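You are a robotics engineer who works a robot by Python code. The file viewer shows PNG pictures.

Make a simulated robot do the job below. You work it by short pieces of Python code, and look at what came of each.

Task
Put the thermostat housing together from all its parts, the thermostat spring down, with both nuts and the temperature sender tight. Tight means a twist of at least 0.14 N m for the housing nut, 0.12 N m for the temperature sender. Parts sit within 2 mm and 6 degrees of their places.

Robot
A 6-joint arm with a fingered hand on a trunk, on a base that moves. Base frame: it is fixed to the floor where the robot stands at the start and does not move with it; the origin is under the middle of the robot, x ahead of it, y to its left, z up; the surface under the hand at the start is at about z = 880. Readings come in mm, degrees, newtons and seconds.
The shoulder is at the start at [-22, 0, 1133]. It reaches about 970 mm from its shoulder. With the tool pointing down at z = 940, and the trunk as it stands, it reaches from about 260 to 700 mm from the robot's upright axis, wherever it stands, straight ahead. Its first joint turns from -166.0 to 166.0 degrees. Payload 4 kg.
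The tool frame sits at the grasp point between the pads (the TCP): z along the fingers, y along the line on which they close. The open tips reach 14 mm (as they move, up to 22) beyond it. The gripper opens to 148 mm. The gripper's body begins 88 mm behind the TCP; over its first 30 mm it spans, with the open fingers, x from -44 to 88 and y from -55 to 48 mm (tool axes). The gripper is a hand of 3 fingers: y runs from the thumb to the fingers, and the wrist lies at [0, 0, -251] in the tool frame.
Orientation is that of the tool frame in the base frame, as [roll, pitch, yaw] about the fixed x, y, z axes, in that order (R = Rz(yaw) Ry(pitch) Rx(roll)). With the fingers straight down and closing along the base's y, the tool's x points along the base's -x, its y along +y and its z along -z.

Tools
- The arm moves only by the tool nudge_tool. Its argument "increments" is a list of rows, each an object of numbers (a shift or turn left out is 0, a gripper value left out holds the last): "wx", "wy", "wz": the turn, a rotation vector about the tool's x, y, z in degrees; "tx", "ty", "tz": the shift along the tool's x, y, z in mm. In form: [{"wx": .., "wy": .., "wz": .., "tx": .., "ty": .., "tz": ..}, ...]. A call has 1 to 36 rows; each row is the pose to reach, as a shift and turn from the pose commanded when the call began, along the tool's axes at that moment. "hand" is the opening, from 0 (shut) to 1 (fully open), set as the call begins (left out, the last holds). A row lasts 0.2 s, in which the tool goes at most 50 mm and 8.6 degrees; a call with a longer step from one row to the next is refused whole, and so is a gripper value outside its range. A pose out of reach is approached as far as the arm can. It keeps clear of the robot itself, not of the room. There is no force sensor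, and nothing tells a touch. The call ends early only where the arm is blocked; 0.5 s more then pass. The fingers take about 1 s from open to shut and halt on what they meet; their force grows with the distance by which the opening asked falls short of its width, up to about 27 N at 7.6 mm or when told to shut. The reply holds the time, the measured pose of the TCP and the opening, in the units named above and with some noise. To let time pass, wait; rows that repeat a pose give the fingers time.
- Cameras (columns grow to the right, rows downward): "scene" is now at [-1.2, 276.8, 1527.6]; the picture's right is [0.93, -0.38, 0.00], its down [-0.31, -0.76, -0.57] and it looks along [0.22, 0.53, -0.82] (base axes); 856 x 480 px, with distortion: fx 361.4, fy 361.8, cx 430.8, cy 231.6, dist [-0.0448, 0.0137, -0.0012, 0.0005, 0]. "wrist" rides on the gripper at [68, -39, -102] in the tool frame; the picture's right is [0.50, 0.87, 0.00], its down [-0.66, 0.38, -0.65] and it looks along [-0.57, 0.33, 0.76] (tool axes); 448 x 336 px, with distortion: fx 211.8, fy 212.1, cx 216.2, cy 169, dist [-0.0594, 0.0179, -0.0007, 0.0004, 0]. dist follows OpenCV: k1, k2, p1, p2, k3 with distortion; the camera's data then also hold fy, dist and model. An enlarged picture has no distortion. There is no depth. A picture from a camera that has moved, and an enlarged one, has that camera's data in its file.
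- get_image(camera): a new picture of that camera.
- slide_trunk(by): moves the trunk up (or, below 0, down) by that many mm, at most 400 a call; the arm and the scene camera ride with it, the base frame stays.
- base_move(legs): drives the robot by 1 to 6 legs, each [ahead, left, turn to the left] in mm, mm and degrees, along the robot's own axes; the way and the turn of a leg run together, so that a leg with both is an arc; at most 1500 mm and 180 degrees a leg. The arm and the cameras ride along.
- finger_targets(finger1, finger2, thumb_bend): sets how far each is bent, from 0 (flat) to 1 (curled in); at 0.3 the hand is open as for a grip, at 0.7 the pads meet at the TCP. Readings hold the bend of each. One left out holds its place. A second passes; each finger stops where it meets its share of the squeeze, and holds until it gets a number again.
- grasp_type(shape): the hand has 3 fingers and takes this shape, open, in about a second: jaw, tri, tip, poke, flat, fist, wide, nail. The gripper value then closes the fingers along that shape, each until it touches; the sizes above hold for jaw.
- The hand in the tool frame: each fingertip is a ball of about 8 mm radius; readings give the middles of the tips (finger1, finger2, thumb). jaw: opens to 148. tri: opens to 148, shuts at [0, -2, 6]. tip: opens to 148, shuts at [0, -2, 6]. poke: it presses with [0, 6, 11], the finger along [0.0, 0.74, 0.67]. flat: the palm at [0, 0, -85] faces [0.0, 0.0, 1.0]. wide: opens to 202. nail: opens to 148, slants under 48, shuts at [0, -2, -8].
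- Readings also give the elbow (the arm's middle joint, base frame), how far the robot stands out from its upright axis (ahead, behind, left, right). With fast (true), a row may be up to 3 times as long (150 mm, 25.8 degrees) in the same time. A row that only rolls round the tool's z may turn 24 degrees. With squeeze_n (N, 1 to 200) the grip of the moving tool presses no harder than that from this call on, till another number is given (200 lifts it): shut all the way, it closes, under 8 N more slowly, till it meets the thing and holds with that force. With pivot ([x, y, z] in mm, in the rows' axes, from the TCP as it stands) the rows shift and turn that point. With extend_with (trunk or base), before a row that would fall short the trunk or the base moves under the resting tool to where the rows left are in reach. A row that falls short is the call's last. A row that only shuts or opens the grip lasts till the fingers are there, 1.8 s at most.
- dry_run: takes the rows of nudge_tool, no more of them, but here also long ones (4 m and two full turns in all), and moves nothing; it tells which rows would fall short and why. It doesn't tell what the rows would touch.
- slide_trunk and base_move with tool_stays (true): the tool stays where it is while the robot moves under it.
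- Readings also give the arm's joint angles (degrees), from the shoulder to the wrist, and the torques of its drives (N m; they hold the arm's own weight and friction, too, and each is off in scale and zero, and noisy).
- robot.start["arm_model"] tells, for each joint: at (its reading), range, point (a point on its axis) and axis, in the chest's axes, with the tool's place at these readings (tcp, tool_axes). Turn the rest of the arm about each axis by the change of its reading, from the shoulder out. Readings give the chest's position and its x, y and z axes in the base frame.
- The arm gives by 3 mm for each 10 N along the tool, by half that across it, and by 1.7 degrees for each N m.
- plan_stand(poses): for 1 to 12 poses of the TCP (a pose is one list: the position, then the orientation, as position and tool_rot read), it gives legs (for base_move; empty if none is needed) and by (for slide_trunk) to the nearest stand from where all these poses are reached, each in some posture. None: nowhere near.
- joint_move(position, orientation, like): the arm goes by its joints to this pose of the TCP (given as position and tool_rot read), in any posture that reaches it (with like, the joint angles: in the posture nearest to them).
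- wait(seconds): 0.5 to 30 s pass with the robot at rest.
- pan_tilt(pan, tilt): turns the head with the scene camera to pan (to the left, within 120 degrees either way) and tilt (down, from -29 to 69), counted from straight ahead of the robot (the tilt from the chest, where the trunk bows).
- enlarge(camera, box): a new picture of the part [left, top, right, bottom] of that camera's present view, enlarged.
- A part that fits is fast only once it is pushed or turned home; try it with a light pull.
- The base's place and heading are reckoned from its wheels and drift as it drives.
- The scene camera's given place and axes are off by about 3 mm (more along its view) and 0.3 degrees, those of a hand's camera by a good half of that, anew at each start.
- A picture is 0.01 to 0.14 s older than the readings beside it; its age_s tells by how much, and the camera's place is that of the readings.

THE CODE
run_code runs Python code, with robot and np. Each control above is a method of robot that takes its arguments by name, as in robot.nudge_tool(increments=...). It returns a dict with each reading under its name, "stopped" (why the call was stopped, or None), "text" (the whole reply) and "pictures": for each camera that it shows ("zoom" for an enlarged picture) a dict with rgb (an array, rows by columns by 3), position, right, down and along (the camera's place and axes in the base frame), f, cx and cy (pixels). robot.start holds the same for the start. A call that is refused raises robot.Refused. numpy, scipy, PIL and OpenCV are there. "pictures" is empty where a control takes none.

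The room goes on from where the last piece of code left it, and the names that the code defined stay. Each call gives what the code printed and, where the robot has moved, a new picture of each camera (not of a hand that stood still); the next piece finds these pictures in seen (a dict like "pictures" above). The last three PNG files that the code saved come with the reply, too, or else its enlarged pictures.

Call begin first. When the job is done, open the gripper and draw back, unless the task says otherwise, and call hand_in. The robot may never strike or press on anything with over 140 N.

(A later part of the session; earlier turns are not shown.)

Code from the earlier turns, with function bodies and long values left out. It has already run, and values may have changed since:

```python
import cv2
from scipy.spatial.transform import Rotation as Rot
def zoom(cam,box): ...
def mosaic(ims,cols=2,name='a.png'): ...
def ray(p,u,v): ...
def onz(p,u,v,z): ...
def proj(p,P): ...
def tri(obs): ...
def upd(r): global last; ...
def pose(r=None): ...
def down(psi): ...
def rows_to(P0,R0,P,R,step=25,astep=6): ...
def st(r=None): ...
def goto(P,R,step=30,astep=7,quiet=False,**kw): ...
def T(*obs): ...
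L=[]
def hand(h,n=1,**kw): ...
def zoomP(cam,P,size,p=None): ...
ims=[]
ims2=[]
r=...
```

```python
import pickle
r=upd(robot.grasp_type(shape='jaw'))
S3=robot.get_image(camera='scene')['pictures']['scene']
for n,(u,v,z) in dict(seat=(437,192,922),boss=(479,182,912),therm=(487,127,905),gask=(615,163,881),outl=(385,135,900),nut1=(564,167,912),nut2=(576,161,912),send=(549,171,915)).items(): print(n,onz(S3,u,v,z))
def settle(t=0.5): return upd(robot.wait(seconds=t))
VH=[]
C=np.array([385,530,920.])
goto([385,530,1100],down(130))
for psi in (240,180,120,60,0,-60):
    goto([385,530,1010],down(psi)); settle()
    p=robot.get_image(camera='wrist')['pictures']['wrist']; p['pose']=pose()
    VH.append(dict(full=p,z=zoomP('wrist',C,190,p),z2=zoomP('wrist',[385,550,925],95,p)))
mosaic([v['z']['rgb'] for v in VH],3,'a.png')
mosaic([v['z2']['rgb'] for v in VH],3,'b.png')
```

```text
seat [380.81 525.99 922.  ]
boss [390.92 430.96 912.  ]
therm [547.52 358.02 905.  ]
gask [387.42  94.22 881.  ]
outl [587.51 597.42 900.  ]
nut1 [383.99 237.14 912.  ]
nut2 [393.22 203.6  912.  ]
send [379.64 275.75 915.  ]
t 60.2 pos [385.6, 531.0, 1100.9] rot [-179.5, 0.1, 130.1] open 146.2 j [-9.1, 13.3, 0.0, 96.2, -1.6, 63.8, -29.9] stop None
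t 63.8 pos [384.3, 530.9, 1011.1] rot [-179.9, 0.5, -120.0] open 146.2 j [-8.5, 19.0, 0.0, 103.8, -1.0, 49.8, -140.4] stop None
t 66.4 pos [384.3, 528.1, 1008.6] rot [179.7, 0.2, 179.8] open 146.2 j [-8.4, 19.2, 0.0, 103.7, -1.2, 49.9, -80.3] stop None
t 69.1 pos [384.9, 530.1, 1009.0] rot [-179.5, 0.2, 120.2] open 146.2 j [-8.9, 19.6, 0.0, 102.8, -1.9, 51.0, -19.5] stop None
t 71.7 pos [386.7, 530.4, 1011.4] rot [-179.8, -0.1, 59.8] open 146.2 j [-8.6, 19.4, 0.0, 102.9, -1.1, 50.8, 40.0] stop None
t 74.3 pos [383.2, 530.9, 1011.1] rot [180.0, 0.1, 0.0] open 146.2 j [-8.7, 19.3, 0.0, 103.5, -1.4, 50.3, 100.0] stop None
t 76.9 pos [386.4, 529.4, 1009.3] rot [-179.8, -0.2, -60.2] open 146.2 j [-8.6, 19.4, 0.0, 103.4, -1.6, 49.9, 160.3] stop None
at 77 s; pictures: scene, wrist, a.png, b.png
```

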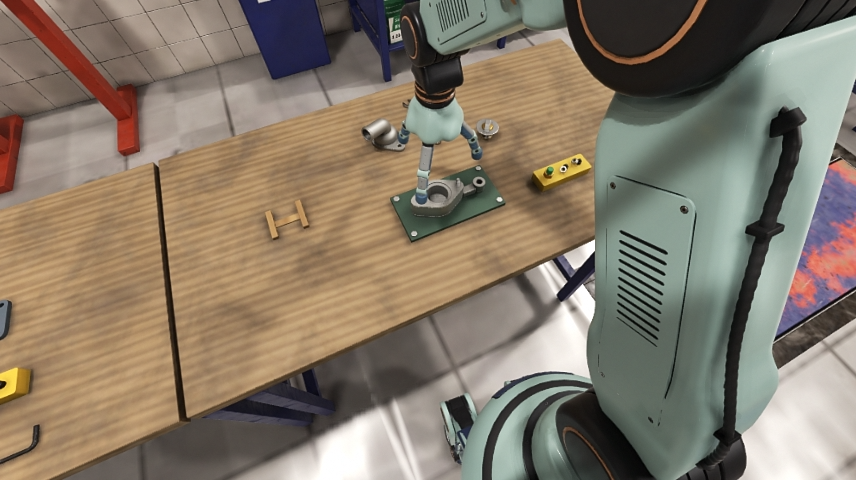

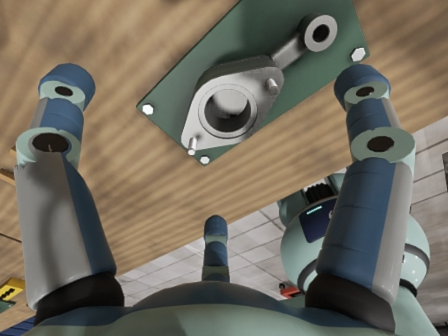

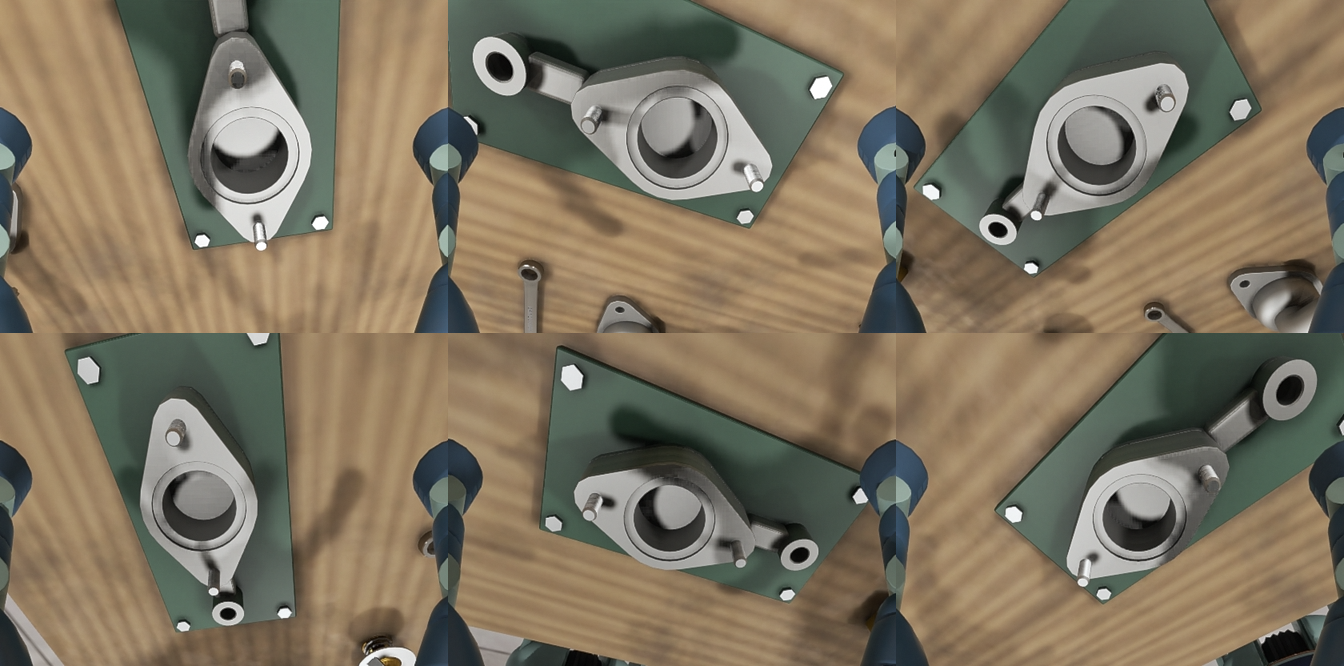

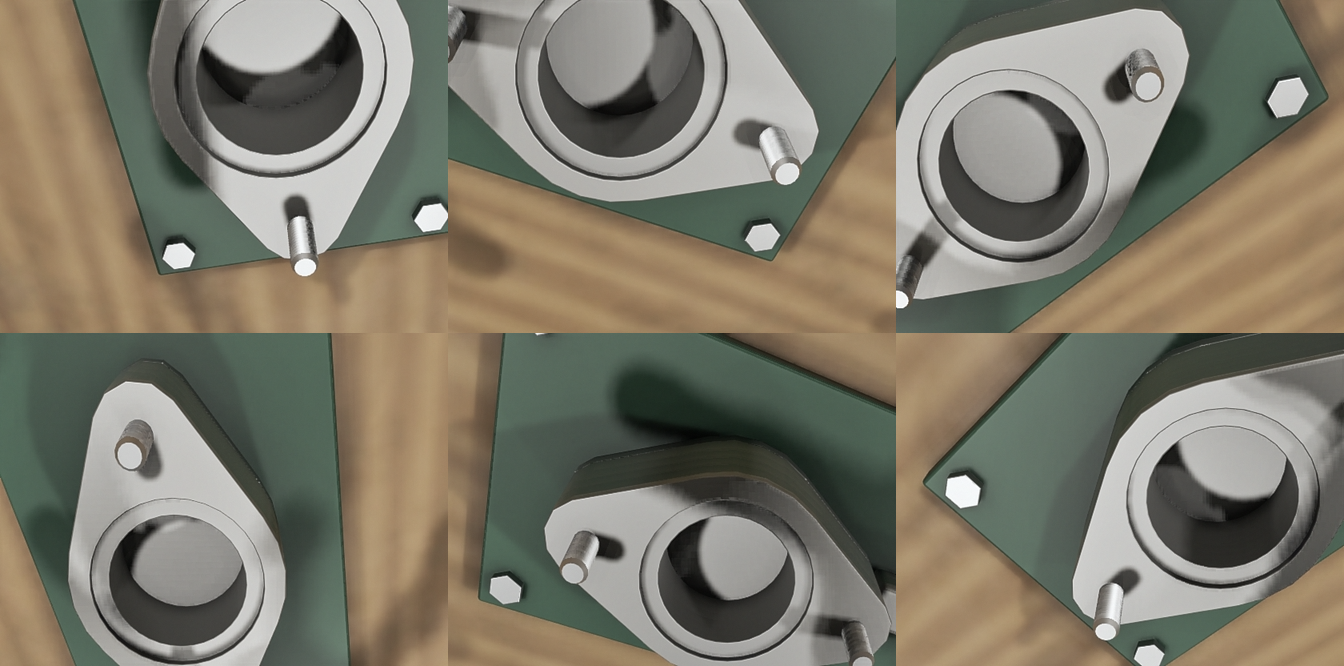

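```python
from scipy.optimize import least_squares
from scipy import ndimage as ndi
def blob(p,u,v,rad=14,thr=None):
    g=p['rgb'].astype(float).min(2)
    big=cv2.resize(g,None,fx=4,fy=4,interpolation=cv2.INTER_LINEAR)
    U,V=int((u+.5)*4),int((v+.5)*4)
    c=np.median(big[V-4:V+5,U-4:U+5])
    m=np.abs(big-c)<(thr or 22)
    yy,xx=np.mgrid[:big.shape[0],:big.shape[1]]
    m&=(xx-U)**2+(yy-V)**2<(rad*4)**2
    lab,n=ndi.label(m);mm=ndi.binary_fill_holes(lab==lab[V,U])
    return (xx[mm].mean()+.5)/4-.5,(yy[mm].mean()+.5)/4-.5,mm.sum()/16
picks={ # name: list of (view,key,u,v)
 'bFL':[(0,'z2',179,255),(1,'z2',762-448,236),(3,'z',259,335-333),(4,'z',572-448,377-333),(5,'z2',963-896,490-333)],
 'bNL':[(0,'z',320,222),(1,'z',821-448,87),(2,'z2',1287-896,97),(3,'z',89,371-333),(4,'z2',506-448,589-333),(5,'z',1104-896,594-333)],
 'sB':[(0,'z2',305,266),(1,'z2',787-448,173),(2,'z2',1148-896,84),(3,'z2',129,456-333),(4,'z2',573-448,574-333),(5,'z2',1105-896,630-333)],
 'bNR':[(2,'z',931-896,191),(3,'z',183,626-333),(4,'z',860-448,495-333)],
 'bFR':[(2,'z',1031-896,268),(3,'z',284,613-333),(4,'z',787-448,595-333)],
}
for n in picks:
    print(n);T(*[(VH[i][k],u,v) for i,k,u,v in picks[n]])
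```

```text
bFL
[403.32 604.77 891.38] [0.33 0.75 1.19 0.56 0.82]
bNL
[337.55 577.69 941.65] [22.55 27.94 45.95 17.61  8.03 11.06]
sB
[362.33 568.23 948.61] [0.18 0.23 0.71 0.24 0.27 0.84]
bNR
[376.02 375.86 860.37] [27.01 34.52 61.1 ]
bFR
[400.78 478.65 983.25] [11.78 20.4  11.41]
at 77 s; pictures: none, as the robot has not moved
```

```python
allp=[x for n in picks if n!='sB' for x in picks[n]]
for i,k,u,v in allp: print(i,k,u,v,onz(VH[i][k],u,v,891.4))
```

```text
0 z2 179 255 [402.99 604.66 891.4 ]
1 z2 314 236 [402.59 604.97 891.4 ]
3 z 259 2 [403.37 603.58 891.4 ]
4 z 124 44 [403.75 605.14 891.4 ]
5 z2 67 157 [403.83 605.44 891.4 ]
0 z 320 222 [311.16 587.15 891.4 ]
1 z 373 87 [310.53 588.45 891.4 ]
2 z2 391 97 [402.83 604.42 891.4 ]
3 z 89 38 [311.53 588.55 891.4 ]
4 z2 58 256 [311.9  587.95 891.4 ]
5 z 208 261 [310.94 588.7  891.4 ]
2 z 35 191 [346.04 393.3  891.4 ]
3 z 183 293 [346.6  396.12 891.4 ]
4 z 412 162 [438.36 412.45 891.4 ]
2 z 135 268 [438.86 409.9  891.4 ]
3 z 284 280 [438.18 412.08 891.4 ]
4 z 339 262 [346.82 394.18 891.4 ]
at 77 s; pictures: none, as the robot has not moved
```

```python
pts0=dict(bFL=[403.3,604.8,891.4],bNL=[311.2,588.1,891.4],bNR=[346.6,394.5,891.4],bFR=[438.5,411.5,891.4],sB=[362.3,568.2,948.6])
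obs=[]
for i,k,u,v in allp:
    X=onz(VH[i][k],u,v,891.4); n=min(pts0,key=lambda n:np.linalg.norm(X-pts0[n]))
    if v<10 or u>405 and k=='z': continue
    b=blob(VH[i][k],u,v,rad=26,thr=30); obs.append((n,i,k,b[0],b[1])); print(n,i,k,u,v,np.round(b,1))
for i,k,u,v in picks['sB']:
    b=blob(VH[i][k],u,v,rad=15,thr=25); obs.append(('sB',i,k,b[0],b[1])); print('sB',i,k,u,v,np.round(b,1))
for i,u,v in [(1,499-448,66),(2,998-896,229),(3,228,613-333),(4,799-448,554-333),(5,1290-896,390-333)]:
    b=blob(VH[i]['z'],u,v,rad=18,thr=70); obs.append(('boss',i,'z',b[0],b[1])); print('boss',i,u,v,np.round(b,1))
pts0['boss']=[391,431,915]
CAL=np.zeros(6)
def cal(p,c=None):
    """apply wrist mounting correction (camera frame)"""
    c=CAL if c is None else c
    A=np.stack([p['right'],p['down'],p['along']],1)
    A2=A@Rot.from_rotvec(c[3:],degrees=True).as_matrix()
    q=dict(p);q['position']=np.array(p['position'])+A@c[:3];q['right'],q['down'],q['along']=A2.T
    return q
names=list(pts0)
def res(x):
    out=[]
    for n,i,k,u,v in obs:
        X=x[6+3*names.index(n):][:3];q=cal(VH[i][k],x[:6]);d=(X-q['position'])@q['along']
        out+=list((proj(q,X)[0]-[u,v])*d/q['f'])
    return np.r_[out,x[:3]/1.5*0.3,x[3:6]/0.17*0.3]
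s=least_squares(res,np.r_[np.zeros(6),np.concatenate([pts0[n] for n in names])])
print(s.x[:6]);print({n:s.x[6+3*j:9+3*j] for j,n in enumerate(names)})
for o,e in zip(obs,s.fun[:-6].reshape(-1,2)): print(o[:3],e)
```

```text
bFL 0 z2 179 255 [178.2 255.6 562.1]
bFL 1 z2 314 236 [314.2 236.9 638.7]
bFL 4 z 124 44 [123.4  44.2 382.9]
bFL 5 z2 67 157 [ 66.4 158.2 788.9]
bNL 0 z 320 222 [319.9 222.7 132.6]
bNL 1 z 373 87 [372.6  87.3 304.8]
bFL 2 z2 391 97 [ 391.5   97.  1078.6]
bNL 3 z 89 38 [ 87.9  37.1 416.6]
bNL 4 z2 58 256 [ 56.8 256.5 641.6]
bNL 5 z 208 261 [207.3 260.9 105.9]
bNR 2 z 35 191 [ 34.5 191.8 165.2]
bNR 3 z 183 293 [182.9 293.2  81.5]
bFR 2 z 135 268 [134.5 268.   93.5]
bFR 3 z 284 280 [284.1 279.9  83.9]
bNR 4 z 339 262 [339.  261.6 100.9]
sB 0 z2 305 266 [304.8 266.8 265.2]
sB 1 z2 339 173 [338.9 173.3 375.9]
sB 2 z2 252 84 [251.9  85.7 518.8]
sB 3 z2 129 123 [129.3 122.3 475.7]
sB 4 z2 125 241 [124.3 239.9 318.8]
sB 5 z2 209 297 [209.3 298.3 246.3]
boss 1 51 66 [ 50.8  66.3 580.8]
boss 2 102 229 [101.4 229.3 210.4]
boss 3 228 280 [227.6 280.4 141.9]
boss 4 351 221 [351.2 221.7 226.2]
boss 5 394 57 [393.5  56.6 628. ]
[-0.39  2.8   1.48 -0.23  0.14  0.09]
{'bFL': array([402.35, 601.55, 903.11]), 'bNL': array([314.41, 585.71, 902.61]), 'bNR': array([348.36, 399.42, 901.9 ]), 'bFR': array([436.83, 415.14, 901.7 ]), 'sB': array([363.49, 566.45, 957.57]), 'boss': array([387.94, 432.45, 921.5 ])}
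('bFL', 0, 'z2') [-0.29  0.05]
('bFL', 1, 'z2') [-0.51  0.04]
('bFL', 4, 'z') [-0.29  0.2 ]
('bFL', 5, 'z2') [ 0.37 -0.04]
('bNL', 0, 'z') [-0.43  0.11]
('bNL', 1, 'z') [-0.26  0.  ]
('bFL', 2, 'z2') [ 0.38 -0.24]
('bNL', 3, 'z') [-0.43  0.24]
('bNL', 4, 'z2') [-0.7   0.02]
('bNL', 5, 'z') [ 0.41 -0.36]
('bNR', 2, 'z') [ 0.38 -0.61]
('bNR', 3, 'z') [0.03 0.85]
('bFR', 2, 'z') [ 0.26 -0.59]
('bFR', 3, 'z') [0.23 0.6 ]
('bNR', 4, 'z') [ 0.01 -0.22]
('sB', 0, 'z2') [-0.24  0.07]
('sB', 1, 'z2') [-0.15 -0.02]
('sB', 2, 'z2') [ 0.66 -0.31]
('sB', 3, 'z2') [0.01 0.36]
('sB', 4, 'z2') [-0.2  0.1]
('sB', 5, 'z2') [ 0.48 -0.18]
('boss', 1, 'z') [-0.47 -0.1 ]
('boss', 2, 'z') [ 0.78 -0.53]
('boss', 3, 'z') [0.15 0.59]
('boss', 4, 'z') [-0.27 -0.02]
('boss', 5, 'z') [0.08 0.1 ]
at 77 s; pictures: none, as the robot has not moved
```

```python
cmd=list(pose())
def move(P=None,R=None,step=30,astep=7,quiet=False,hold=0,**kw):
    """move the commanded pose (tracked) to P,R"""
    P0,R0=cmd
    P=P0 if P is None else np.array(P,float); R=R0 if R is None else R
    rows=rows_to(P0,R0,P,R,step,astep)
    if len(rows)+hold>36:
        k=rows[len(rows)//2-1]
        Pm=P0+R0.apply([k['tx'],k['ty'],k['tz']]);Rm=R0*Rot.from_rotvec([k['wx'],k['wy'],k['wz']],degrees=True)
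        r=move(Pm,Rm,step,astep,True,0,**kw)
        if r['stopped']: return r
        return move(P,R,step,astep,quiet,hold,**kw)
    r=upd(robot.nudge_tool(increments=rows+[rows[-1]]*hold,**kw))
    cmd[0],cmd[1]=P,R
    Pm,Rm=pose()
    odd=[l for l in r['text'].split('\n') if l.split(':')[0] not in KNOWN]
    if not quiet or r['stopped'] or odd:
        print('t',r['time_s'],'pos',r['position'],'rot',r['tool_rot'],'err',Pm-P,(Rm*R.inv()).as_rotvec(degrees=True),'open',r['opening'],'stop',r['stopped'],odd)
    return r
KNOWN={'time_s','position','tool_rot','opening','shape','bend','fingertips','joint angles','joint torques','elbow',"joints allow a turn about the tool's z of",'trunk travel left (down, up)','robot x, y, heading','stands out','chest position','chest axes','head pan, tilt'}
def tilt(psi,ax,deg): return Rot.from_rotvec(np.array([np.cos(np.radians(ax)),np.sin(np.radians(ax)),0])*deg,degrees=True)*down(psi)
def wshot():
    p=robot.get_image(camera='wrist')['pictures']['wrist']; p['pose']=pose(); return p
plan=[([330,500,1040],down(0)),([400,470,1080],tilt(40,0,15)),([400,580,1030],tilt(90,0,-20)),([320,540,1030],tilt(150,90,-20)),([440,510,1040],tilt(150,90,15)),([400,450,1020],tilt(210,0,20)),([340,500,1100],down(150)),([420,470,1020],down(150))]
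for P,R in plan:
    move(P,R);settle()
    p=wshot(); VH.append(dict(full=p,z=zoomP('wrist',[378,500,905],230,p)))
mosaic([v['z']['rgb'] for v in VH[6:]],4,'a.png')
```

```text
t 79.6 pos [329.8, 500.4, 1040.7] rot [-179.9, -0.1, 0.1] err [-0.2  0.4  0.7] [ 0.1 -0.1  0.1] open 146.2 stop None []
t 82.0 pos [399.9, 468.3, 1080.2] rot [-168.2, -9.5, 39.3] err [-0.1 -1.7  0.2] [0.1  0.18 0.31] open 146.2 stop None []
t 84.7 pos [400.2, 579.6, 1029.4] rot [179.9, 19.9, 89.8] err [ 0.2 -0.4 -0.6] [ 0.1  -0.09 -0.17] open 146.2 stop None []
t 87.4 pos [319.3, 539.4, 1028.5] rot [169.5, 17.7, 148.2] err [-0.7 -0.6 -1.5] [-0.1  -0.49 -0.18] open 146.2 stop None []
t 89.3 pos [440.2, 510.0, 1040.0] rot [-172.2, -13.0, 149.4] err [0.2 0.  0. ] [-0.12  0.13  0.31] open 146.2 stop None []
t 92.2 pos [400.8, 449.3, 1019.2] rot [162.5, 9.9, -151.6] err [ 0.8 -0.7 -0.8] [ 0.03 -0.04 -0.08] open 146.2 stop None []
t 95.1 pos [338.7, 500.4, 1100.2] rot [179.8, 0.0, 150.0] err [-1.3  0.4  0.2] [ 0.17 -0.1   0.  ] open 146.2 stop None []
t 96.8 pos [419.1, 469.6, 1019.2] rot [-180.0, 0.0, 150.0] err [-0.9 -0.4 -0.8] [-0.  0. -0.] open 146.2 stop None []
at 97 s; pictures: scene, wrist, a.png
```

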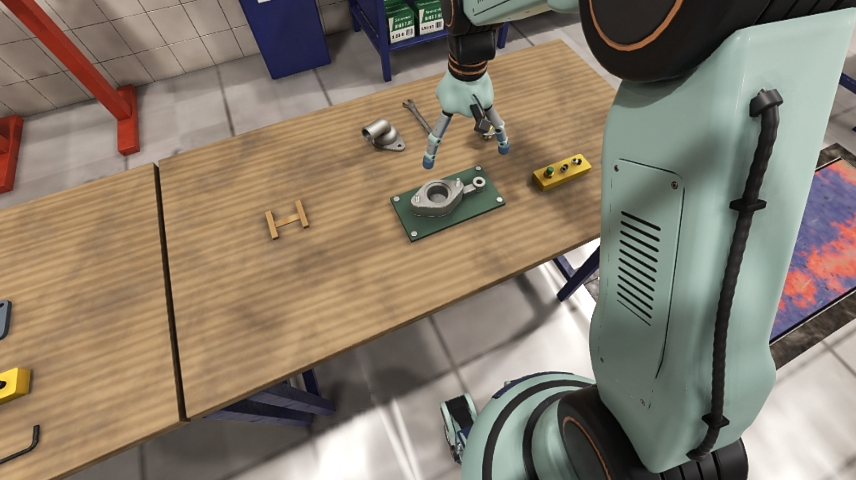

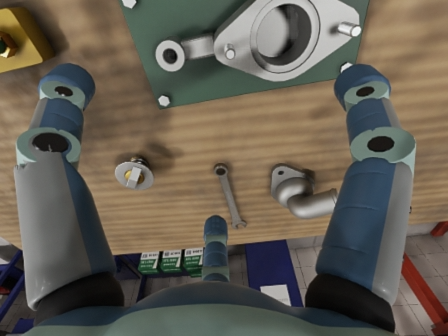

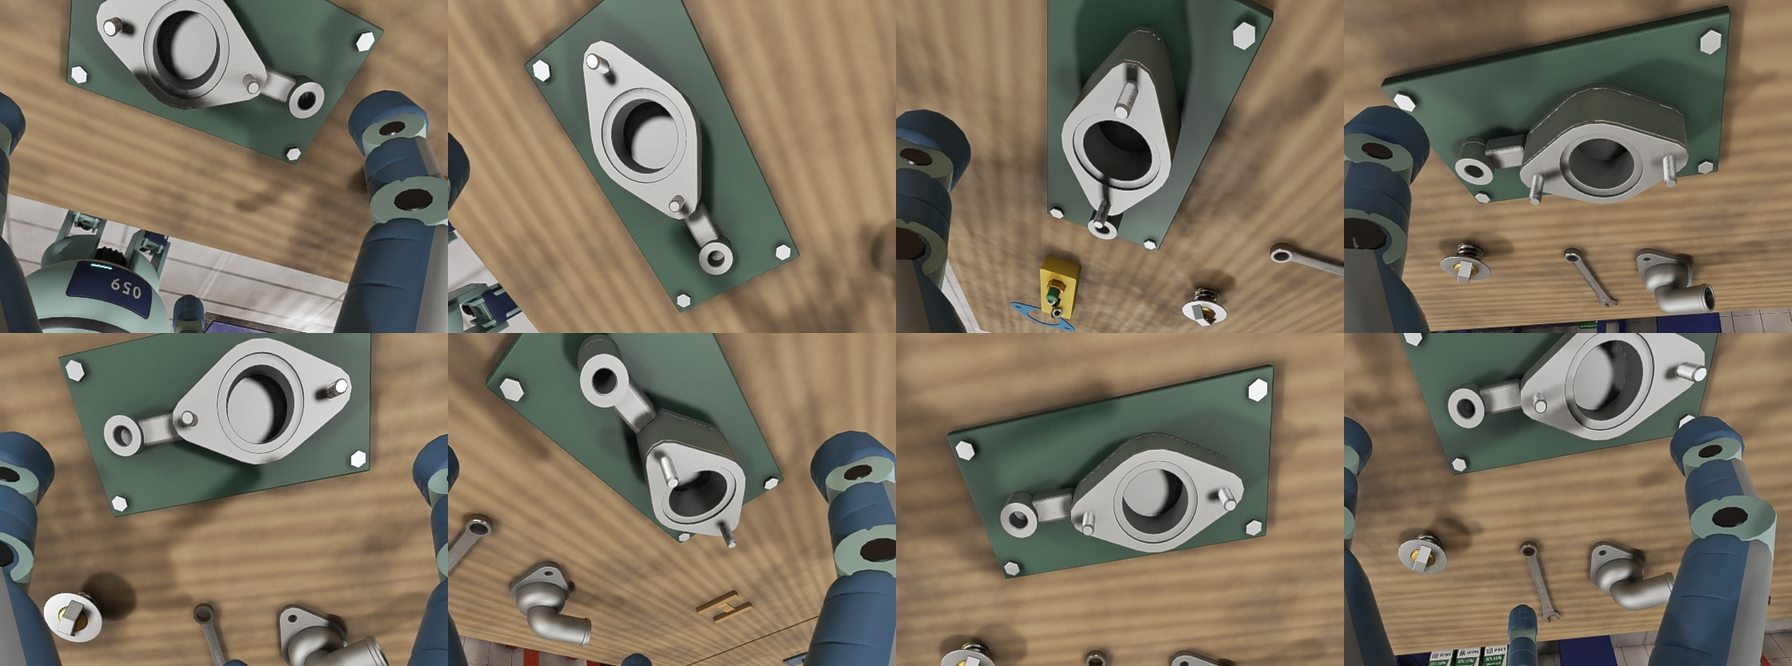

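```python
more={6:[(79,74),(365,41),(293,154)],7:[(541-448,70),(783-448,251),(683-448,300)],8:[(1243-896,36),(1057-896,213),(1150-896,244)],9:[(1710-1344,42),(1706-1344,167),(1482-1344,198)],
10:[(75,370-333),(119,503-333),(358,459-333)],11:[(511-448,389-333),(771-448,483-333)],12:[(964-896,450-333),(1257-896,390-333),(1254-896,527-333),(1012-896,569-333)],13:[(1459-1344,465-333)]}
obs=[o for o in obs if o[1]<6]
for i in more:
    for u,v in more[i]:
        X=onz(VH[i]['z'],u,v,892); n=min(['bFL','bNL','bNR','bFR'],key=lambda n:np.linalg.norm(X-pts0[n]))
        b=blob(VH[i]['z'],u,v,rad=18,thr=30); obs.append((n,i,'z',b[0],b[1]))
for i,u,v in [(6,109,28),(7,592-448,61),(10,341,385-333),(13,1700-1344,373-333),(12,1231-896,503-333)]:
    b=blob(VH[i]['z'],u,v,rad=8,thr=25); obs.append(('sB',i,'z',b[0],b[1]))
for i,u,v in [(6,306,101),(13,1466-1344,408-333),(11,604-448,380-333)]:
    obs.append(('boss',i,'z',u,v))
s=least_squares(res,np.r_[np.zeros(6),np.concatenate([pts0[n] for n in names])],loss='soft_l1',f_scale=0.5)
print(s.x[:6]);print({n:s.x[6+3*j:9+3*j] for j,n in enumerate(names)})
for o,e in sorted(zip(obs,s.fun[:-6].reshape(-1,2)),key=lambda t:t[0][1]): print(o[:3],e)
```

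```text
[-0.28  1.71 -2.8  -0.1   0.06  0.35]
{'bFL': array([403.74, 605.45, 893.88]), 'bNL': array([311.16, 588.85, 894.2 ]), 'bNR': array([345.69, 392.82, 892.53]), 'bFR': array([438.5 , 409.94, 893.59]), 'sB': array([362.6 , 568.37, 951.72]), 'boss': array([387.65, 427.43, 913.84])}
('bFL', 0, 'z2') [-0.52  0.07]
('bNL', 0, 'z') [-0.69  0.23]
('sB', 0, 'z2') [-0.31 -0.05]
('bFL', 1, 'z2') [-0.83  0.01]
('bNL', 1, 'z') [-0.79  0.24]
('sB', 1, 'z2') [-0.46 -0.12]
('boss', 1, 'z') [-0.56  0.02]
('bFL', 2, 'z2') [ 0.25 -0.2 ]
('bNR', 2, 'z') [ 0.38 -0.75]
('bFR', 2, 'z') [ 0.42 -0.56]
('sB', 2, 'z2') [ 0.56 -0.15]
('boss', 2, 'z') [ 0.73 -0.29]
('bNL', 3, 'z') [-0.4   0.65]
('bNR', 3, 'z') [-0.23  0.8 ]
('bFR', 3, 'z') [-0.21  0.52]
('sB', 3, 'z2') [0.08 0.53]
('boss', 3, 'z') [0.06 0.82]
('bFL', 4, 'z') [-0.42  0.13]
('bNL', 4, 'z2') [-0.79  0.34]
('bNR', 4, 'z') [-0.55 -0.39]
('sB', 4, 'z2') [-0.11  0.18]
('boss', 4, 'z') [-0.56  0.06]
('bFL', 5, 'z2') [ 0.13 -0.16]
('bNL', 5, 'z') [ 0.28 -0.2 ]
('sB', 5, 'z2') [ 0.52 -0.3 ]
('boss', 5, 'z') [-0.26  0.2 ]
('bNL', 6, 'z') [0.49 0.4 ]
('bFR', 6, 'z') [0.55 0.39]
('bNR', 6, 'z') [0.86 0.18]
('sB', 6, 'z') [ 1.08 -0.07]
('boss', 6, 'z') [ 1.1  -0.28]
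('bNL', 7, 'z') [-0.37 -0.42]
('bFR', 7, 'z') [-0.17 -0.48]
('bNR', 7, 'z') [ 0.05 -0.2 ]
('sB', 7, 'z') [-0.18 -0.54]
('bFL', 8, 'z') [-0.45  0.54]
('bNR', 8, 'z') [-0.41  0.38]
('bFR', 8, 'z') [-0.43  0.54]
('bNL', 9, 'z') [ 0.78 -0.23]
('bFL', 9, 'z') [ 0.83 -0.36]
('bFR', 9, 'z') [ 0.34 -0.03]
('bNR', 10, 'z') [0.03 0.66]
('bFR', 10, 'z') [0.28 0.3 ]
('bFL', 10, 'z') [-0.24  0.07]
('sB', 10, 'z') [-0.16  0.16]
('bFR', 11, 'z') [-0.39 -1.01]
('bNL', 11, 'z') [-0.46 -0.45]
('boss', 11, 'z') [ 0.12 -0.22]
('bNR', 12, 'z') [-0.04 -0.23]
('bNL', 12, 'z') [0.19 0.24]
('bFL', 12, 'z') [ 0.31 -0.03]
('bFR', 12, 'z') [0.41 0.4 ]
('sB', 12, 'z') [0.51 0.03]
('bFR', 13, 'z') [ 0.1 -0.3]
('sB', 13, 'z') [ 0.67 -0.77]
('boss', 13, 'z') [ 0.01 -0.15]
at 97 s; pictures: none, as the robot has not moved
```

```python
# camera in tool frame
L=[]
for v in VH:
    p=v['full'];P,R=p['pose'];A=np.stack([p['right'],p['down'],p['along']],1)
    L.append(np.r_[R.inv().apply(p['position']-P),(R.inv()*Rot.from_matrix(A)).as_rotvec(degrees=True)])
L=np.array(L);print(L.mean(0),L.std(0))
CT=L.mean(0)[:3];CR=Rot.from_rotvec(L.mean(0)[3:],degrees=True)
def at(p,P,R):
    q=dict(p);q['position']=P+R.apply(CT);q['right'],q['down'],q['along']=(R*CR).as_matrix().T;return q
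o2=[o for o in obs if o[1]>=6]
for w in (0,0.33,0.5,0.66,1):
    def res2(x):
        out=[]
        for n,i,k,u,v in o2:
            Pm,Rm=VH[i]['full']['pose'];Pc,Rc=plan[i-6]
            Pw=Pm+(np.array(Pc)-Pm)*w; Rw=Rot.from_rotvec((Rc*Rm.inv()).as_rotvec()*w)*Rm
            X=x[6+3*names.index(n):][:3];q=cal(at(VH[i][k],Pw,Rw),x[:6]);d=(X-q['position'])@q['along']
            out+=list((proj(q,X)[0]-[u,v])*d/q['f'])
        return np.r_[out,x[:3]/1.5*0.3,x[3:6]/0.17*0.3]
    s2=least_squares(res2,s.x);print(w,np.sqrt(np.mean(s2.fun[:-6]**2)),s2.x[:6],s2.x[6:9])
```

```text
[  67.32  -39.06 -101.55  -36.97  -21.33   57.33] [1.23 0.89 1.07 0.06 0.09 0.09]
0 0.39503767520686484 [ 2.25 -1.37 -0.15 -0.29 -0.5   0.35] [403.58 605.56 891.82]
0.33 0.3015073445329795 [ 1.61 -0.27 -1.29 -0.25 -0.28  0.15] [403.36 605.96 892.52]
0.5 0.29036669627623274 [ 1.29  0.29 -1.88 -0.22 -0.16  0.04] [403.24 606.16 892.88]
0.66 0.3080974005042776 [ 1.    0.83 -2.43 -0.2  -0.05 -0.06] [403.13 606.35 893.21]
1 0.4145302277720525 [ 0.37  1.95 -3.6  -0.15  0.18 -0.27] [402.9  606.76 893.93]
at 97 s; pictures: none, as the robot has not moved
```

```python
print(L)
def src(i,k,wp,wr):
    p=VH[i][k];Pm,Rm=VH[i]['full']['pose'];Pc,Rc=plan[i-6]
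    Rk=Rot.from_matrix(np.stack([p['right'],p['down'],p['along']],1))*CR.inv();Pk=p['position']-Rk.apply(CT)
    P=Pk+wp[0]*(Pm-Pk)+wp[1]*(np.array(Pc)-Pk)
    R=Rot.from_rotvec(wr[0]*(Rm*Rk.inv()).as_rotvec()+wr[1]*(Rc*Rk.inv()).as_rotvec())*Rk
    return at(p,P,R)
for wp,wr in [((0,0),(0,0)),((1,0),(1,0)),((0,1),(0,1)),((.33,.33),(.33,.33)),((0,.5),(0,.5)),((.5,0),(.5,0)),((.33,.33),(0,0)),((.33,.33),(0,1)),((0,1),(0,0))]:
    Q={(i,k):src(i,k,wp,wr) for n,i,k,u,v in o2}
    def res2(x):
        out=[]
        for n,i,k,u,v in o2:
            X=x[6+3*names.index(n):][:3];q=cal(Q[i,k],x[:6]);d=(X-q['position'])@q['along']
            out+=list((proj(q,X)[0]-[u,v])*d/q['f'])
        return np.r_[out,x[:3]/1.5*0.3,x[3:6]/0.17*0.3]
    s2=least_squares(res2,s.x);print(wp,wr,np.sqrt(np.mean(s2.fun[:-6]**2)).round(3),s2.x[:6],s2.x[6:9])
for i in range(3):
    r=robot.get_image(camera='wrist');print(r['pictures']['wrist']['position'],r['text'][:200])
    r=settle();print(r['position'],r['tool_rot'],r['joint angles'])
```

```text
[[  70.31  -39.9  -100.5   -37.06  -21.42   57.19]
 [  67.08  -38.98 -102.24  -36.91  -21.2    57.14]
 [  66.76  -38.54 -103.63  -36.89  -21.43   57.21]
 [  66.67  -39.59 -100.95  -36.98  -21.23   57.36]
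 [  68.69  -37.08  -99.62  -37.01  -21.25   57.34]
 [  68.69  -38.17 -101.29  -37.01  -21.42   57.37]
 [  66.74  -38.16  -99.82  -36.97  -21.22   57.41]
 [  66.93  -38.48 -101.46  -36.9   -21.36   57.25]
 [  67.69  -38.87 -101.46  -37.03  -21.43   57.28]
 [  65.73  -39.44 -102.42  -36.94  -21.28   57.38]
 [  67.47  -40.32 -102.06  -36.92  -21.43   57.38]
 [  67.95  -39.69 -102.82  -37.09  -21.31   57.37]
 [  66.05  -40.44 -101.94  -36.95  -21.39   57.44]
 [  65.7   -39.13 -101.48  -36.95  -21.26   57.43]]
(0, 0) (0, 0) 0.38 [ 0.9   1.02 -2.55 -0.19 -0.09  0.22] [403.94 605.59 893.31]
(1, 0) (1, 0) 0.395 [ 2.25 -1.37 -0.15 -0.29 -0.5   0.35] [403.58 605.56 891.82]
(0, 1) (0, 1) 0.415 [ 0.37  1.95 -3.6  -0.15  0.18 -0.27] [402.9  606.76 893.93]
(0.33, 0.33) (0.33, 0.33) 0.245 [ 1.16  0.54 -2.1  -0.21 -0.13  0.1 ] [403.48 605.96 893.02]
(0, 0.5) (0, 0.5) 0.264 [ 0.63  1.49 -3.07 -0.17  0.05 -0.02] [403.42 606.18 893.62]
(0.5, 0) (0.5, 0) 0.316 [ 1.57 -0.17 -1.35 -0.24 -0.29  0.28] [403.76 605.57 892.57]
(0.33, 0.33) (0, 0) 0.194 [ 1.16 -0.08 -1.21 -0.25 -0.14  0.13] [403.61 605.56 893.13]
(0.33, 0.33) (0, 1) 0.408 [ 0.99  1.73 -3.49 -0.14 -0.05 -0.07] [403.1  606.48 892.91]
(0, 1) (0, 0) 0.257 [ 0.54  0.15 -1.33 -0.26  0.09 -0.07] [403.41 605.84 894.14]
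[ 342.2  468.4 1120.5] taken
[418.9, 469.5, 1019.2] [179.9, 0.1, 150.0] [-1.1, 22.2, 0.0, 96.4, 0.0, 54.1, -58.4]
[ 342.3  468.4 1120.5] taken
[419.0, 469.5, 1019.2] [179.9, 0.1, 150.0] [-1.1, 22.2, 0.0, 96.4, 0.0, 54.2, -58.4]
[ 342.3  468.4 1120.5] taken
[419.0, 469.5, 1019.2] [179.9, 0.1, 150.0] [-1.1, 22.2, 0.0, 96.4, 0.0, 54.2, -58.4]
at 99 s; pictures: scene, wrist
```

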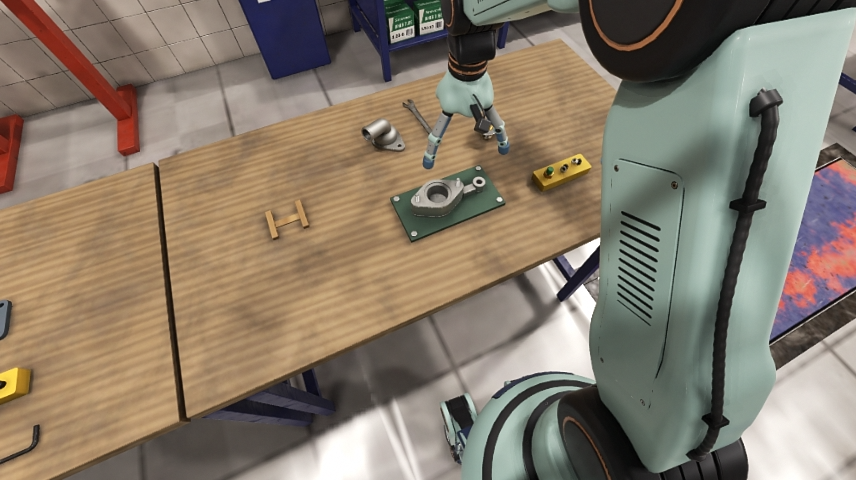

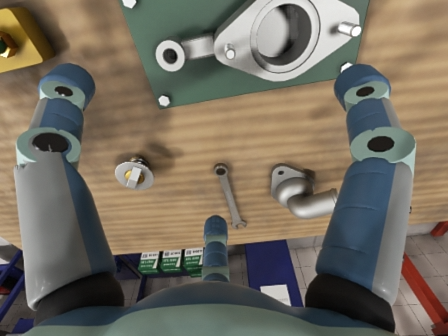

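```python
def fuse(p,Pm,Pc=None):
    Rk=Rot.from_matrix(np.stack([p['right'],p['down'],p['along']],1))*CR.inv();Pk=np.array(p['position'])-Rk.apply(CT)
    P=(Pk+Pm)/2 if Pc is None else (Pk+Pm+np.array(Pc))/3
    return P,Rk
for i,v in enumerate(VH):
    v['T']=fuse(v['full'],v['full']['pose'][0],plan[i-6][0] if i>=6 else None)
Q={(i,k):at(VH[i][k],*VH[i]['T']) for n,i,k,u,v in obs}
NV=len(VH)
def res3(x):
    out=[];dv=x[6+3*len(names):].reshape(-1,3)
    for n,i,k,u,v in obs:
        X=x[6+3*names.index(n):][:3]-dv[i];q=cal(Q[i,k],x[:6]);d=(X-q['position'])@q['along']
        out+=list((proj(q,X)[0]-[u,v])*d/q['f']/0.15)
    return np.r_[out,x[:3]/1.5,x[3:6]/0.17,(dv/np.array([.5]*6+[.35]*8)[:,None]).ravel()]
s3=least_squares(res3,np.r_[s.x,np.zeros(3*NV)],loss='soft_l1')
cov=np.linalg.inv(s3.jac.T@s3.jac)
print(s3.x[:6],np.sqrt(np.diag(cov))[:6]);PT={n:s3.x[6+3*j:9+3*j] for j,n in enumerate(names)};print(PT)
DV=s3.x[6+3*len(names):].reshape(-1,3);print(DV, np.sqrt(np.mean(s3.fun[:2*len(obs)]**2))*.15)
CAL=s3.x[:6].copy()
def calv(p,T,dv=0): 
    q=cal(at(p,T[0]+dv,T[1]));q['T']=(T[0]+dv,T[1]);return q
HV=[calv(v[k],v['T'],DV[i]) for i,v in enumerate(VH) for k in ('z','z2') if k in v]
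def rect(p,c,z,size,res=0.25,ang=0):
    """top view at height z: image right = -Y rotated, up = +X"""
    n=int(size/res);g=(np.arange(n)-(n-1)/2)*res
    a=np.radians(ang);ex=np.array([np.cos(a),np.sin(a)]);ey=np.array([-np.sin(a),np.cos(a)])
    U,V=np.meshgrid(g,g)
    XY=np.array(c[:2])-V[...,None]*ex-U[...,None]*ey
    uv=proj(p,np.c_[XY.reshape(-1,2),np.full(n*n,z)]).reshape(n,n,2).astype(np.float32)
    return cv2.remap(p['rgb'],uv[...,0],uv[...,1],cv2.INTER_CUBIC)
def grid(im,size,step=10):
    im=im.copy();n=im.shape[0];res=size/n
    for k in range(-int(size/2/step),int(size/2/step)+1):
        x=int(round((n-1)/2+k*step/res));col=(255,0,0) if k==0 else (255,255,0)
        ov=im.copy();cv2.line(ov,(x,0),(x,n),col,1);cv2.line(ov,(0,x),(n,x),col,1);im=cv2.addWeighted(ov,.4,im,.6,0)
    return im
ims=[grid(np.mean([rect(q,[371,526],z,130,0.25) for q in [HV[0],HV[2],HV[4],HV[6],HV[8],HV[10]]],0).astype(np.uint8),130) for z in (924,926,928,930,932,934)]
mosaic(ims,3,'a.png')
```

```text
[ 0.72  0.06 -1.44 -0.26 -0.03  0.08] [0.29 0.62 0.9  0.05 0.09 0.1 ]
{'bFL': array([403.32, 605.65, 893.52]), 'bNL': array([311.23, 588.98, 893.46]), 'bNR': array([346.36, 394.7 , 893.3 ]), 'bFR': array([438.5 , 411.36, 893.46]), 'sB': array([362.48, 568.83, 950.7 ]), 'boss': array([387.76, 428.3 , 912.82])}
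[[ 0.27 -0.34 -0.51]
 [ 0.51  0.    0.53]
 [ 0.4   0.53  0.3 ]
 [-0.79 -0.02  0.5 ]
 [ 0.03  0.07 -0.71]
 [-0.28  0.04 -0.47]
 [ 0.08 -0.49 -0.18]
 [-0.21  0.18 -0.24]
 [-0.03  0.05 -0.05]
 [-0.03  0.27  0.2 ]
 [-0.16 -0.11 -0.02]
 [ 0.05 -0.5   0.05]
 [ 0.13 -0.01  0.02]
 [ 0.01  0.22  0.34]] 0.09741544453093462
at 99 s; pictures: a.png
```

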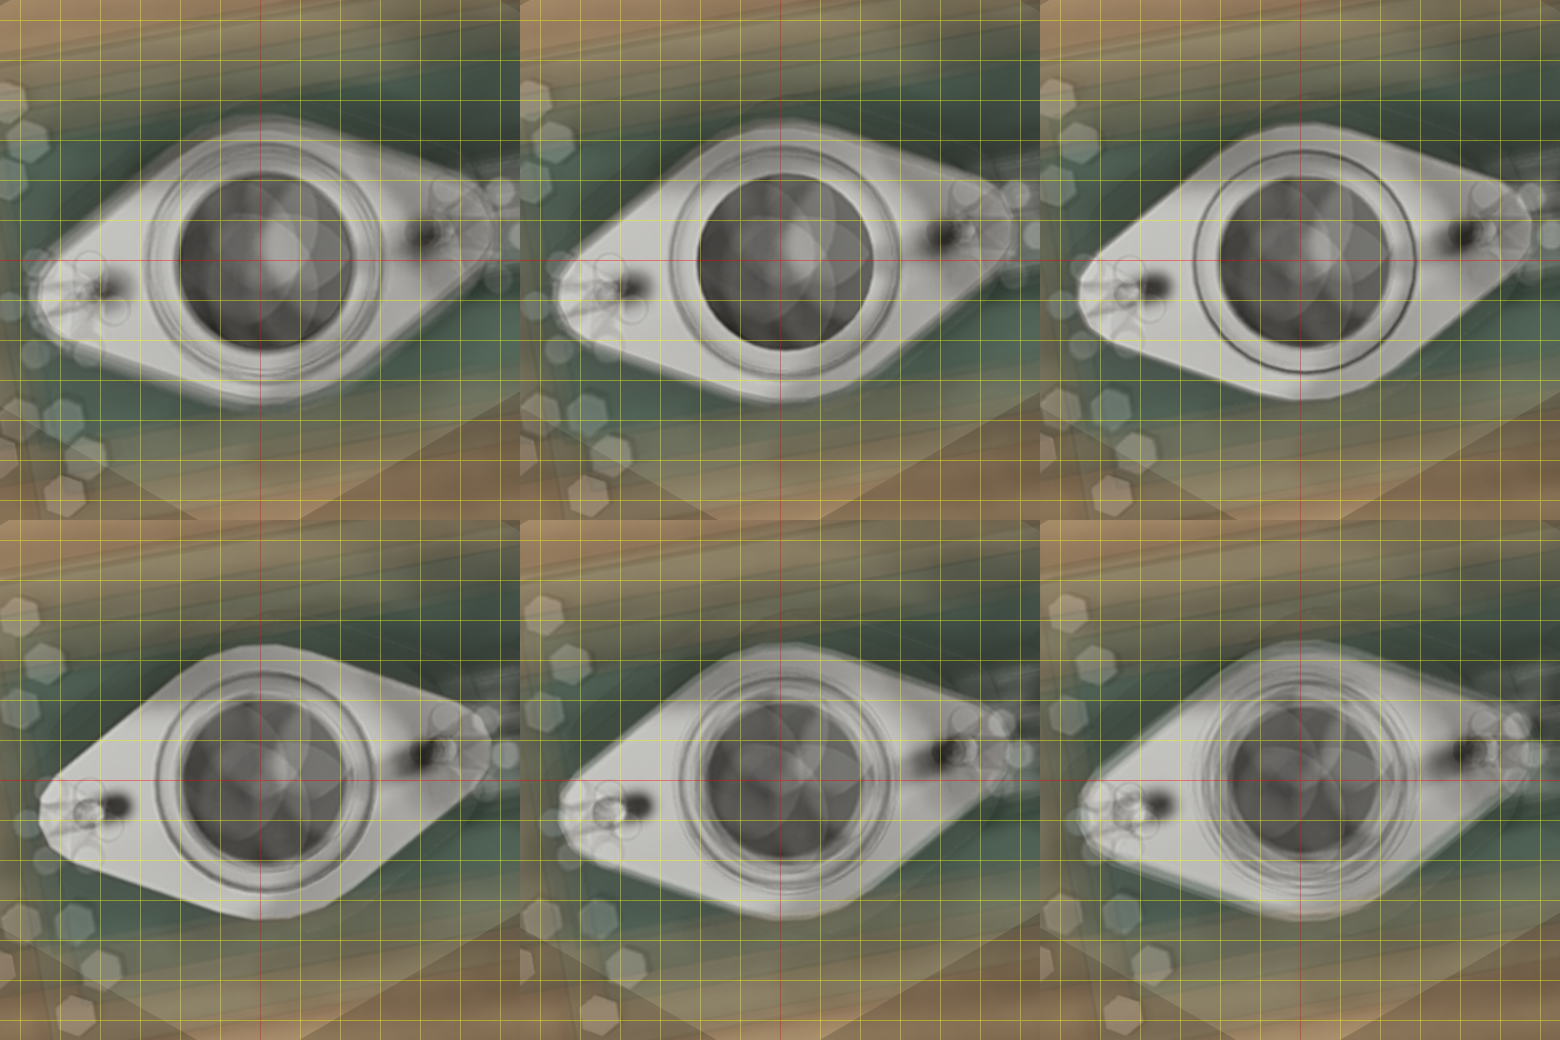

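```python
def circ(c,r,n=60,a0=0,a1=360,R=None):
    a=np.radians(np.linspace(a0,a1,n,endpoint=(a1-a0)<360))
    P=np.c_[r*np.cos(a),r*np.sin(a),0*a];N=np.c_[np.cos(a),np.sin(a),0*a]
    Tn=np.c_[-np.sin(a),np.cos(a),0*a]
    if R is not None: P=R.apply(P);Tn=R.apply(Tn)
    return P+np.array(c,float),Tn
def chan(p,mode):
    a=p['rgb'].astype(np.float32)
    if mode=='g': g=a.mean(2)
    elif mode=='b': g=a[...,2]-a[...,0]
    elif mode=='sat': g=a.max(2)-a.min(2)
    elif mode=='B': g=a[...,2]
    return cv2.GaussianBlur(g,(0,0),0.7)
def find_edges(p,P,Tn,rng,pol,mode='g',minG=4):
    g=chan(p,mode);uv=proj(p,P);t=proj(p,P+0.05*Tn)-uv;t/=np.linalg.norm(t,axis=1)[:,None]
    nrm=np.c_[-t[:,1],t[:,0]] # outward for ccw circle seen from above
    sc=p['f']/((P-p['position'])@p['along'])
    s=np.linspace(-1,1,41)[None]*(rng*sc)[:,None]
    X=uv[:,0,None]+s*nrm[:,0,None];Y=uv[:,1,None]+s*nrm[:,1,None]
    def smp(d): return ndi.map_coordinates(g,[Y+d*nrm[:,1,None],X+d*nrm[:,0,None]],order=1,mode='nearest')
    if pol=='dark': G=(smp(1.5)+smp(-1.5))/2-smp(0)
    else:
        G=(smp(.7)-smp(-.7));G=np.abs(G) if pol==0 else G*pol
    k=G.argmax(1);ii=np.arange(len(k));ok=(G[ii,k]>minG)&(k>0)&(k<40)&(X.min(1)>2)&(X.max(1)<g.shape[1]-3)&(Y.min(1)>2)&(Y.max(1)<g.shape[0]-3)
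    k=np.clip(k,1,39);a,b,c=G[ii,k-1],G[ii,k],G[ii,k+1];off=np.clip(0.5*(a-c)/np.minimum(a-2*b+c,-1e-6),-.5,.5)
    d=s[ii,k]+off*(s[:,1]-s[:,0])
    return uv+nrm*d[:,None],nrm,ok,sc
def efit(model,x0,views,rngs=(1.5,0.8,0.5),prior=None,sv=0,verbose=True):
    """model(x,vi)->list of (P,T,pol,mode); sv: per view shift sigma"""
    x0=np.array(x0,float);n=len(x0);x=np.r_[x0,np.zeros(3*len(views) if sv else 0)]
    for rng in rngs:
        E=[]
        for vi,p in enumerate(views):
            dv=x[n+3*vi:n+3*vi+3] if sv else 0
            E.append([find_edges(p,P-dv,Tn,rng,pol,mode) for P,Tn,pol,mode in model(x[:n],vi)])
        def f(x):
            out=[]
            for vi,p in enumerate(views):
                dv=x[n+3*vi:n+3*vi+3] if sv else 0
                for (P,_,_,_),(e,nr,ok,sc) in zip(model(x[:n],vi),E[vi]):
                    out.append((((proj(p,P-dv)-e)*nr).sum(1)/sc)[ok])
            out=np.concatenate(out)/0.1;out=np.sign(out)*np.sqrt(np.log1p(out**2))*0.5
            if sv: out=np.r_[out,x[n:]/sv]
            if prior is not None: out=np.r_[out,(x[:n]-x0)/np.array(prior)]
            return out
        s=least_squares(f,x,x_scale=1.0,diff_step=None);x=s.x
    m=sum(e[2].sum() for V in E for e in V)
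    if verbose: print('fit',x[:n],'n',m,'med mm',(0.1*np.sqrt(np.expm1(np.median(np.abs(s.fun[:m])*2)**2))).round(3))
    return x[:n],x[n:].reshape(-1,3)
def draw(p,curves,up=2,col=(255,0,0)):
    im=cv2.resize(p['rgb'],None,fx=up,fy=up,interpolation=cv2.INTER_CUBIC)
    for c in curves:
        P=c[0] if isinstance(c,tuple) else c
        for u,v in proj(p,P):
            if abs(u)<1e4 and abs(v)<1e4: cv2.circle(im,(int(round((u+.5)*up-.5)),int(round((v+.5)*up-.5))),1,col,-1)
    return im
def m_bore(x,vi): return [(*circ(x[:3],x[3]),1,'g')]
xb,_=efit(m_bore,[370.4,524.6,926.2,22],HV)
def m_rec(x,vi): return [(*circ(x[:3],x[3]),1,'g')]
xr,_=efit(m_rec,[370.4,524.6,928.7,27.8],HV,rngs=(0.8,0.5))
def m_boss(x,vi): return [(*circ(x[:3],x[3]),1,'g'),(*circ(x[:3],x[4]),-1,'g')]
xs,_=efit(m_boss,[387.8,428.3,912.8,6,13],HV)
def m_tip(x,vi): return [(*circ(x[:3],x[3],24),-1,'g')]
xB,_=efit(m_tip,[362.5,568.8,950.7,3],HV,rngs=(0.8,0.5))
xA,_=efit(m_tip,[378.4,480.3,950.7,3],HV,rngs=(0.8,0.5))
def shot(C,size,full=False):
    p=wshot();Tt=fuse(p,p['pose'][0],cmd[0]);q=calv(p,Tt)
    z=calv(zoomP('wrist',C,size,q),Tt);z['full']=q;return z
VT=[]
move([540,358,1020],down(150))
for psi in (210,150,90,30,-30):
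    move([545,358,985],down(psi));settle();VT.append(shot([547,358,905],75))
mosaic([v['rgb'] for v in VT],3,'a.png')
```

```text
fit [370.47 524.74 926.31  22.05] n 1101 med mm 0.104
fit [370.46 524.75 929.    27.95] n 1087 med mm 0.121
fit [387.87 428.69 913.56   6.65  13.04] n 1440 med mm 0.115
fit [362.49 568.85 950.68   2.97] n 472 med mm 0.089
fit [378.53 480.7  950.44   2.92] n 311 med mm 0.12
t 100.5 pos [539.4, 357.2, 1019.0] rot [179.9, -0.1, 150.0] err [-0.6 -0.8 -1. ] [ 0.14  0.04 -0.  ] open 146.2 stop None []
t 102.7 pos [545.2, 358.2, 984.2] rot [179.8, 0.0, -149.9] err [ 0.2  0.2 -0.8] [0.17 0.1  0.1 ] open 146.2 stop None []
t 105.3 pos [545.1, 358.2, 983.6] rot [179.8, 0.2, 149.9] err [ 0.1  0.2 -1.4] [ 0.07 -0.27 -0.1 ] open 146.2 stop None []
t 107.9 pos [544.6, 358.2, 983.7] rot [-179.9, 0.2, 89.8] err [-0.4  0.2 -1.3] [-0.2  0.1 -0.2] open 146.2 stop None []
t 110.5 pos [543.9, 358.3, 984.4] rot [-179.7, 0.2, 29.7] err [-1.1  0.3 -0.6] [ 0.16  0.32 -0.3 ] open 146.2 stop None []
t 113.2 pos [544.1, 358.3, 984.3] rot [-180.0, 0.1, -29.9] err [-0.9  0.3 -0.7] [0.05 0.09 0.1 ] open 146.2 stop None []
at 114 s; pictures: scene, wrist, a.png
```

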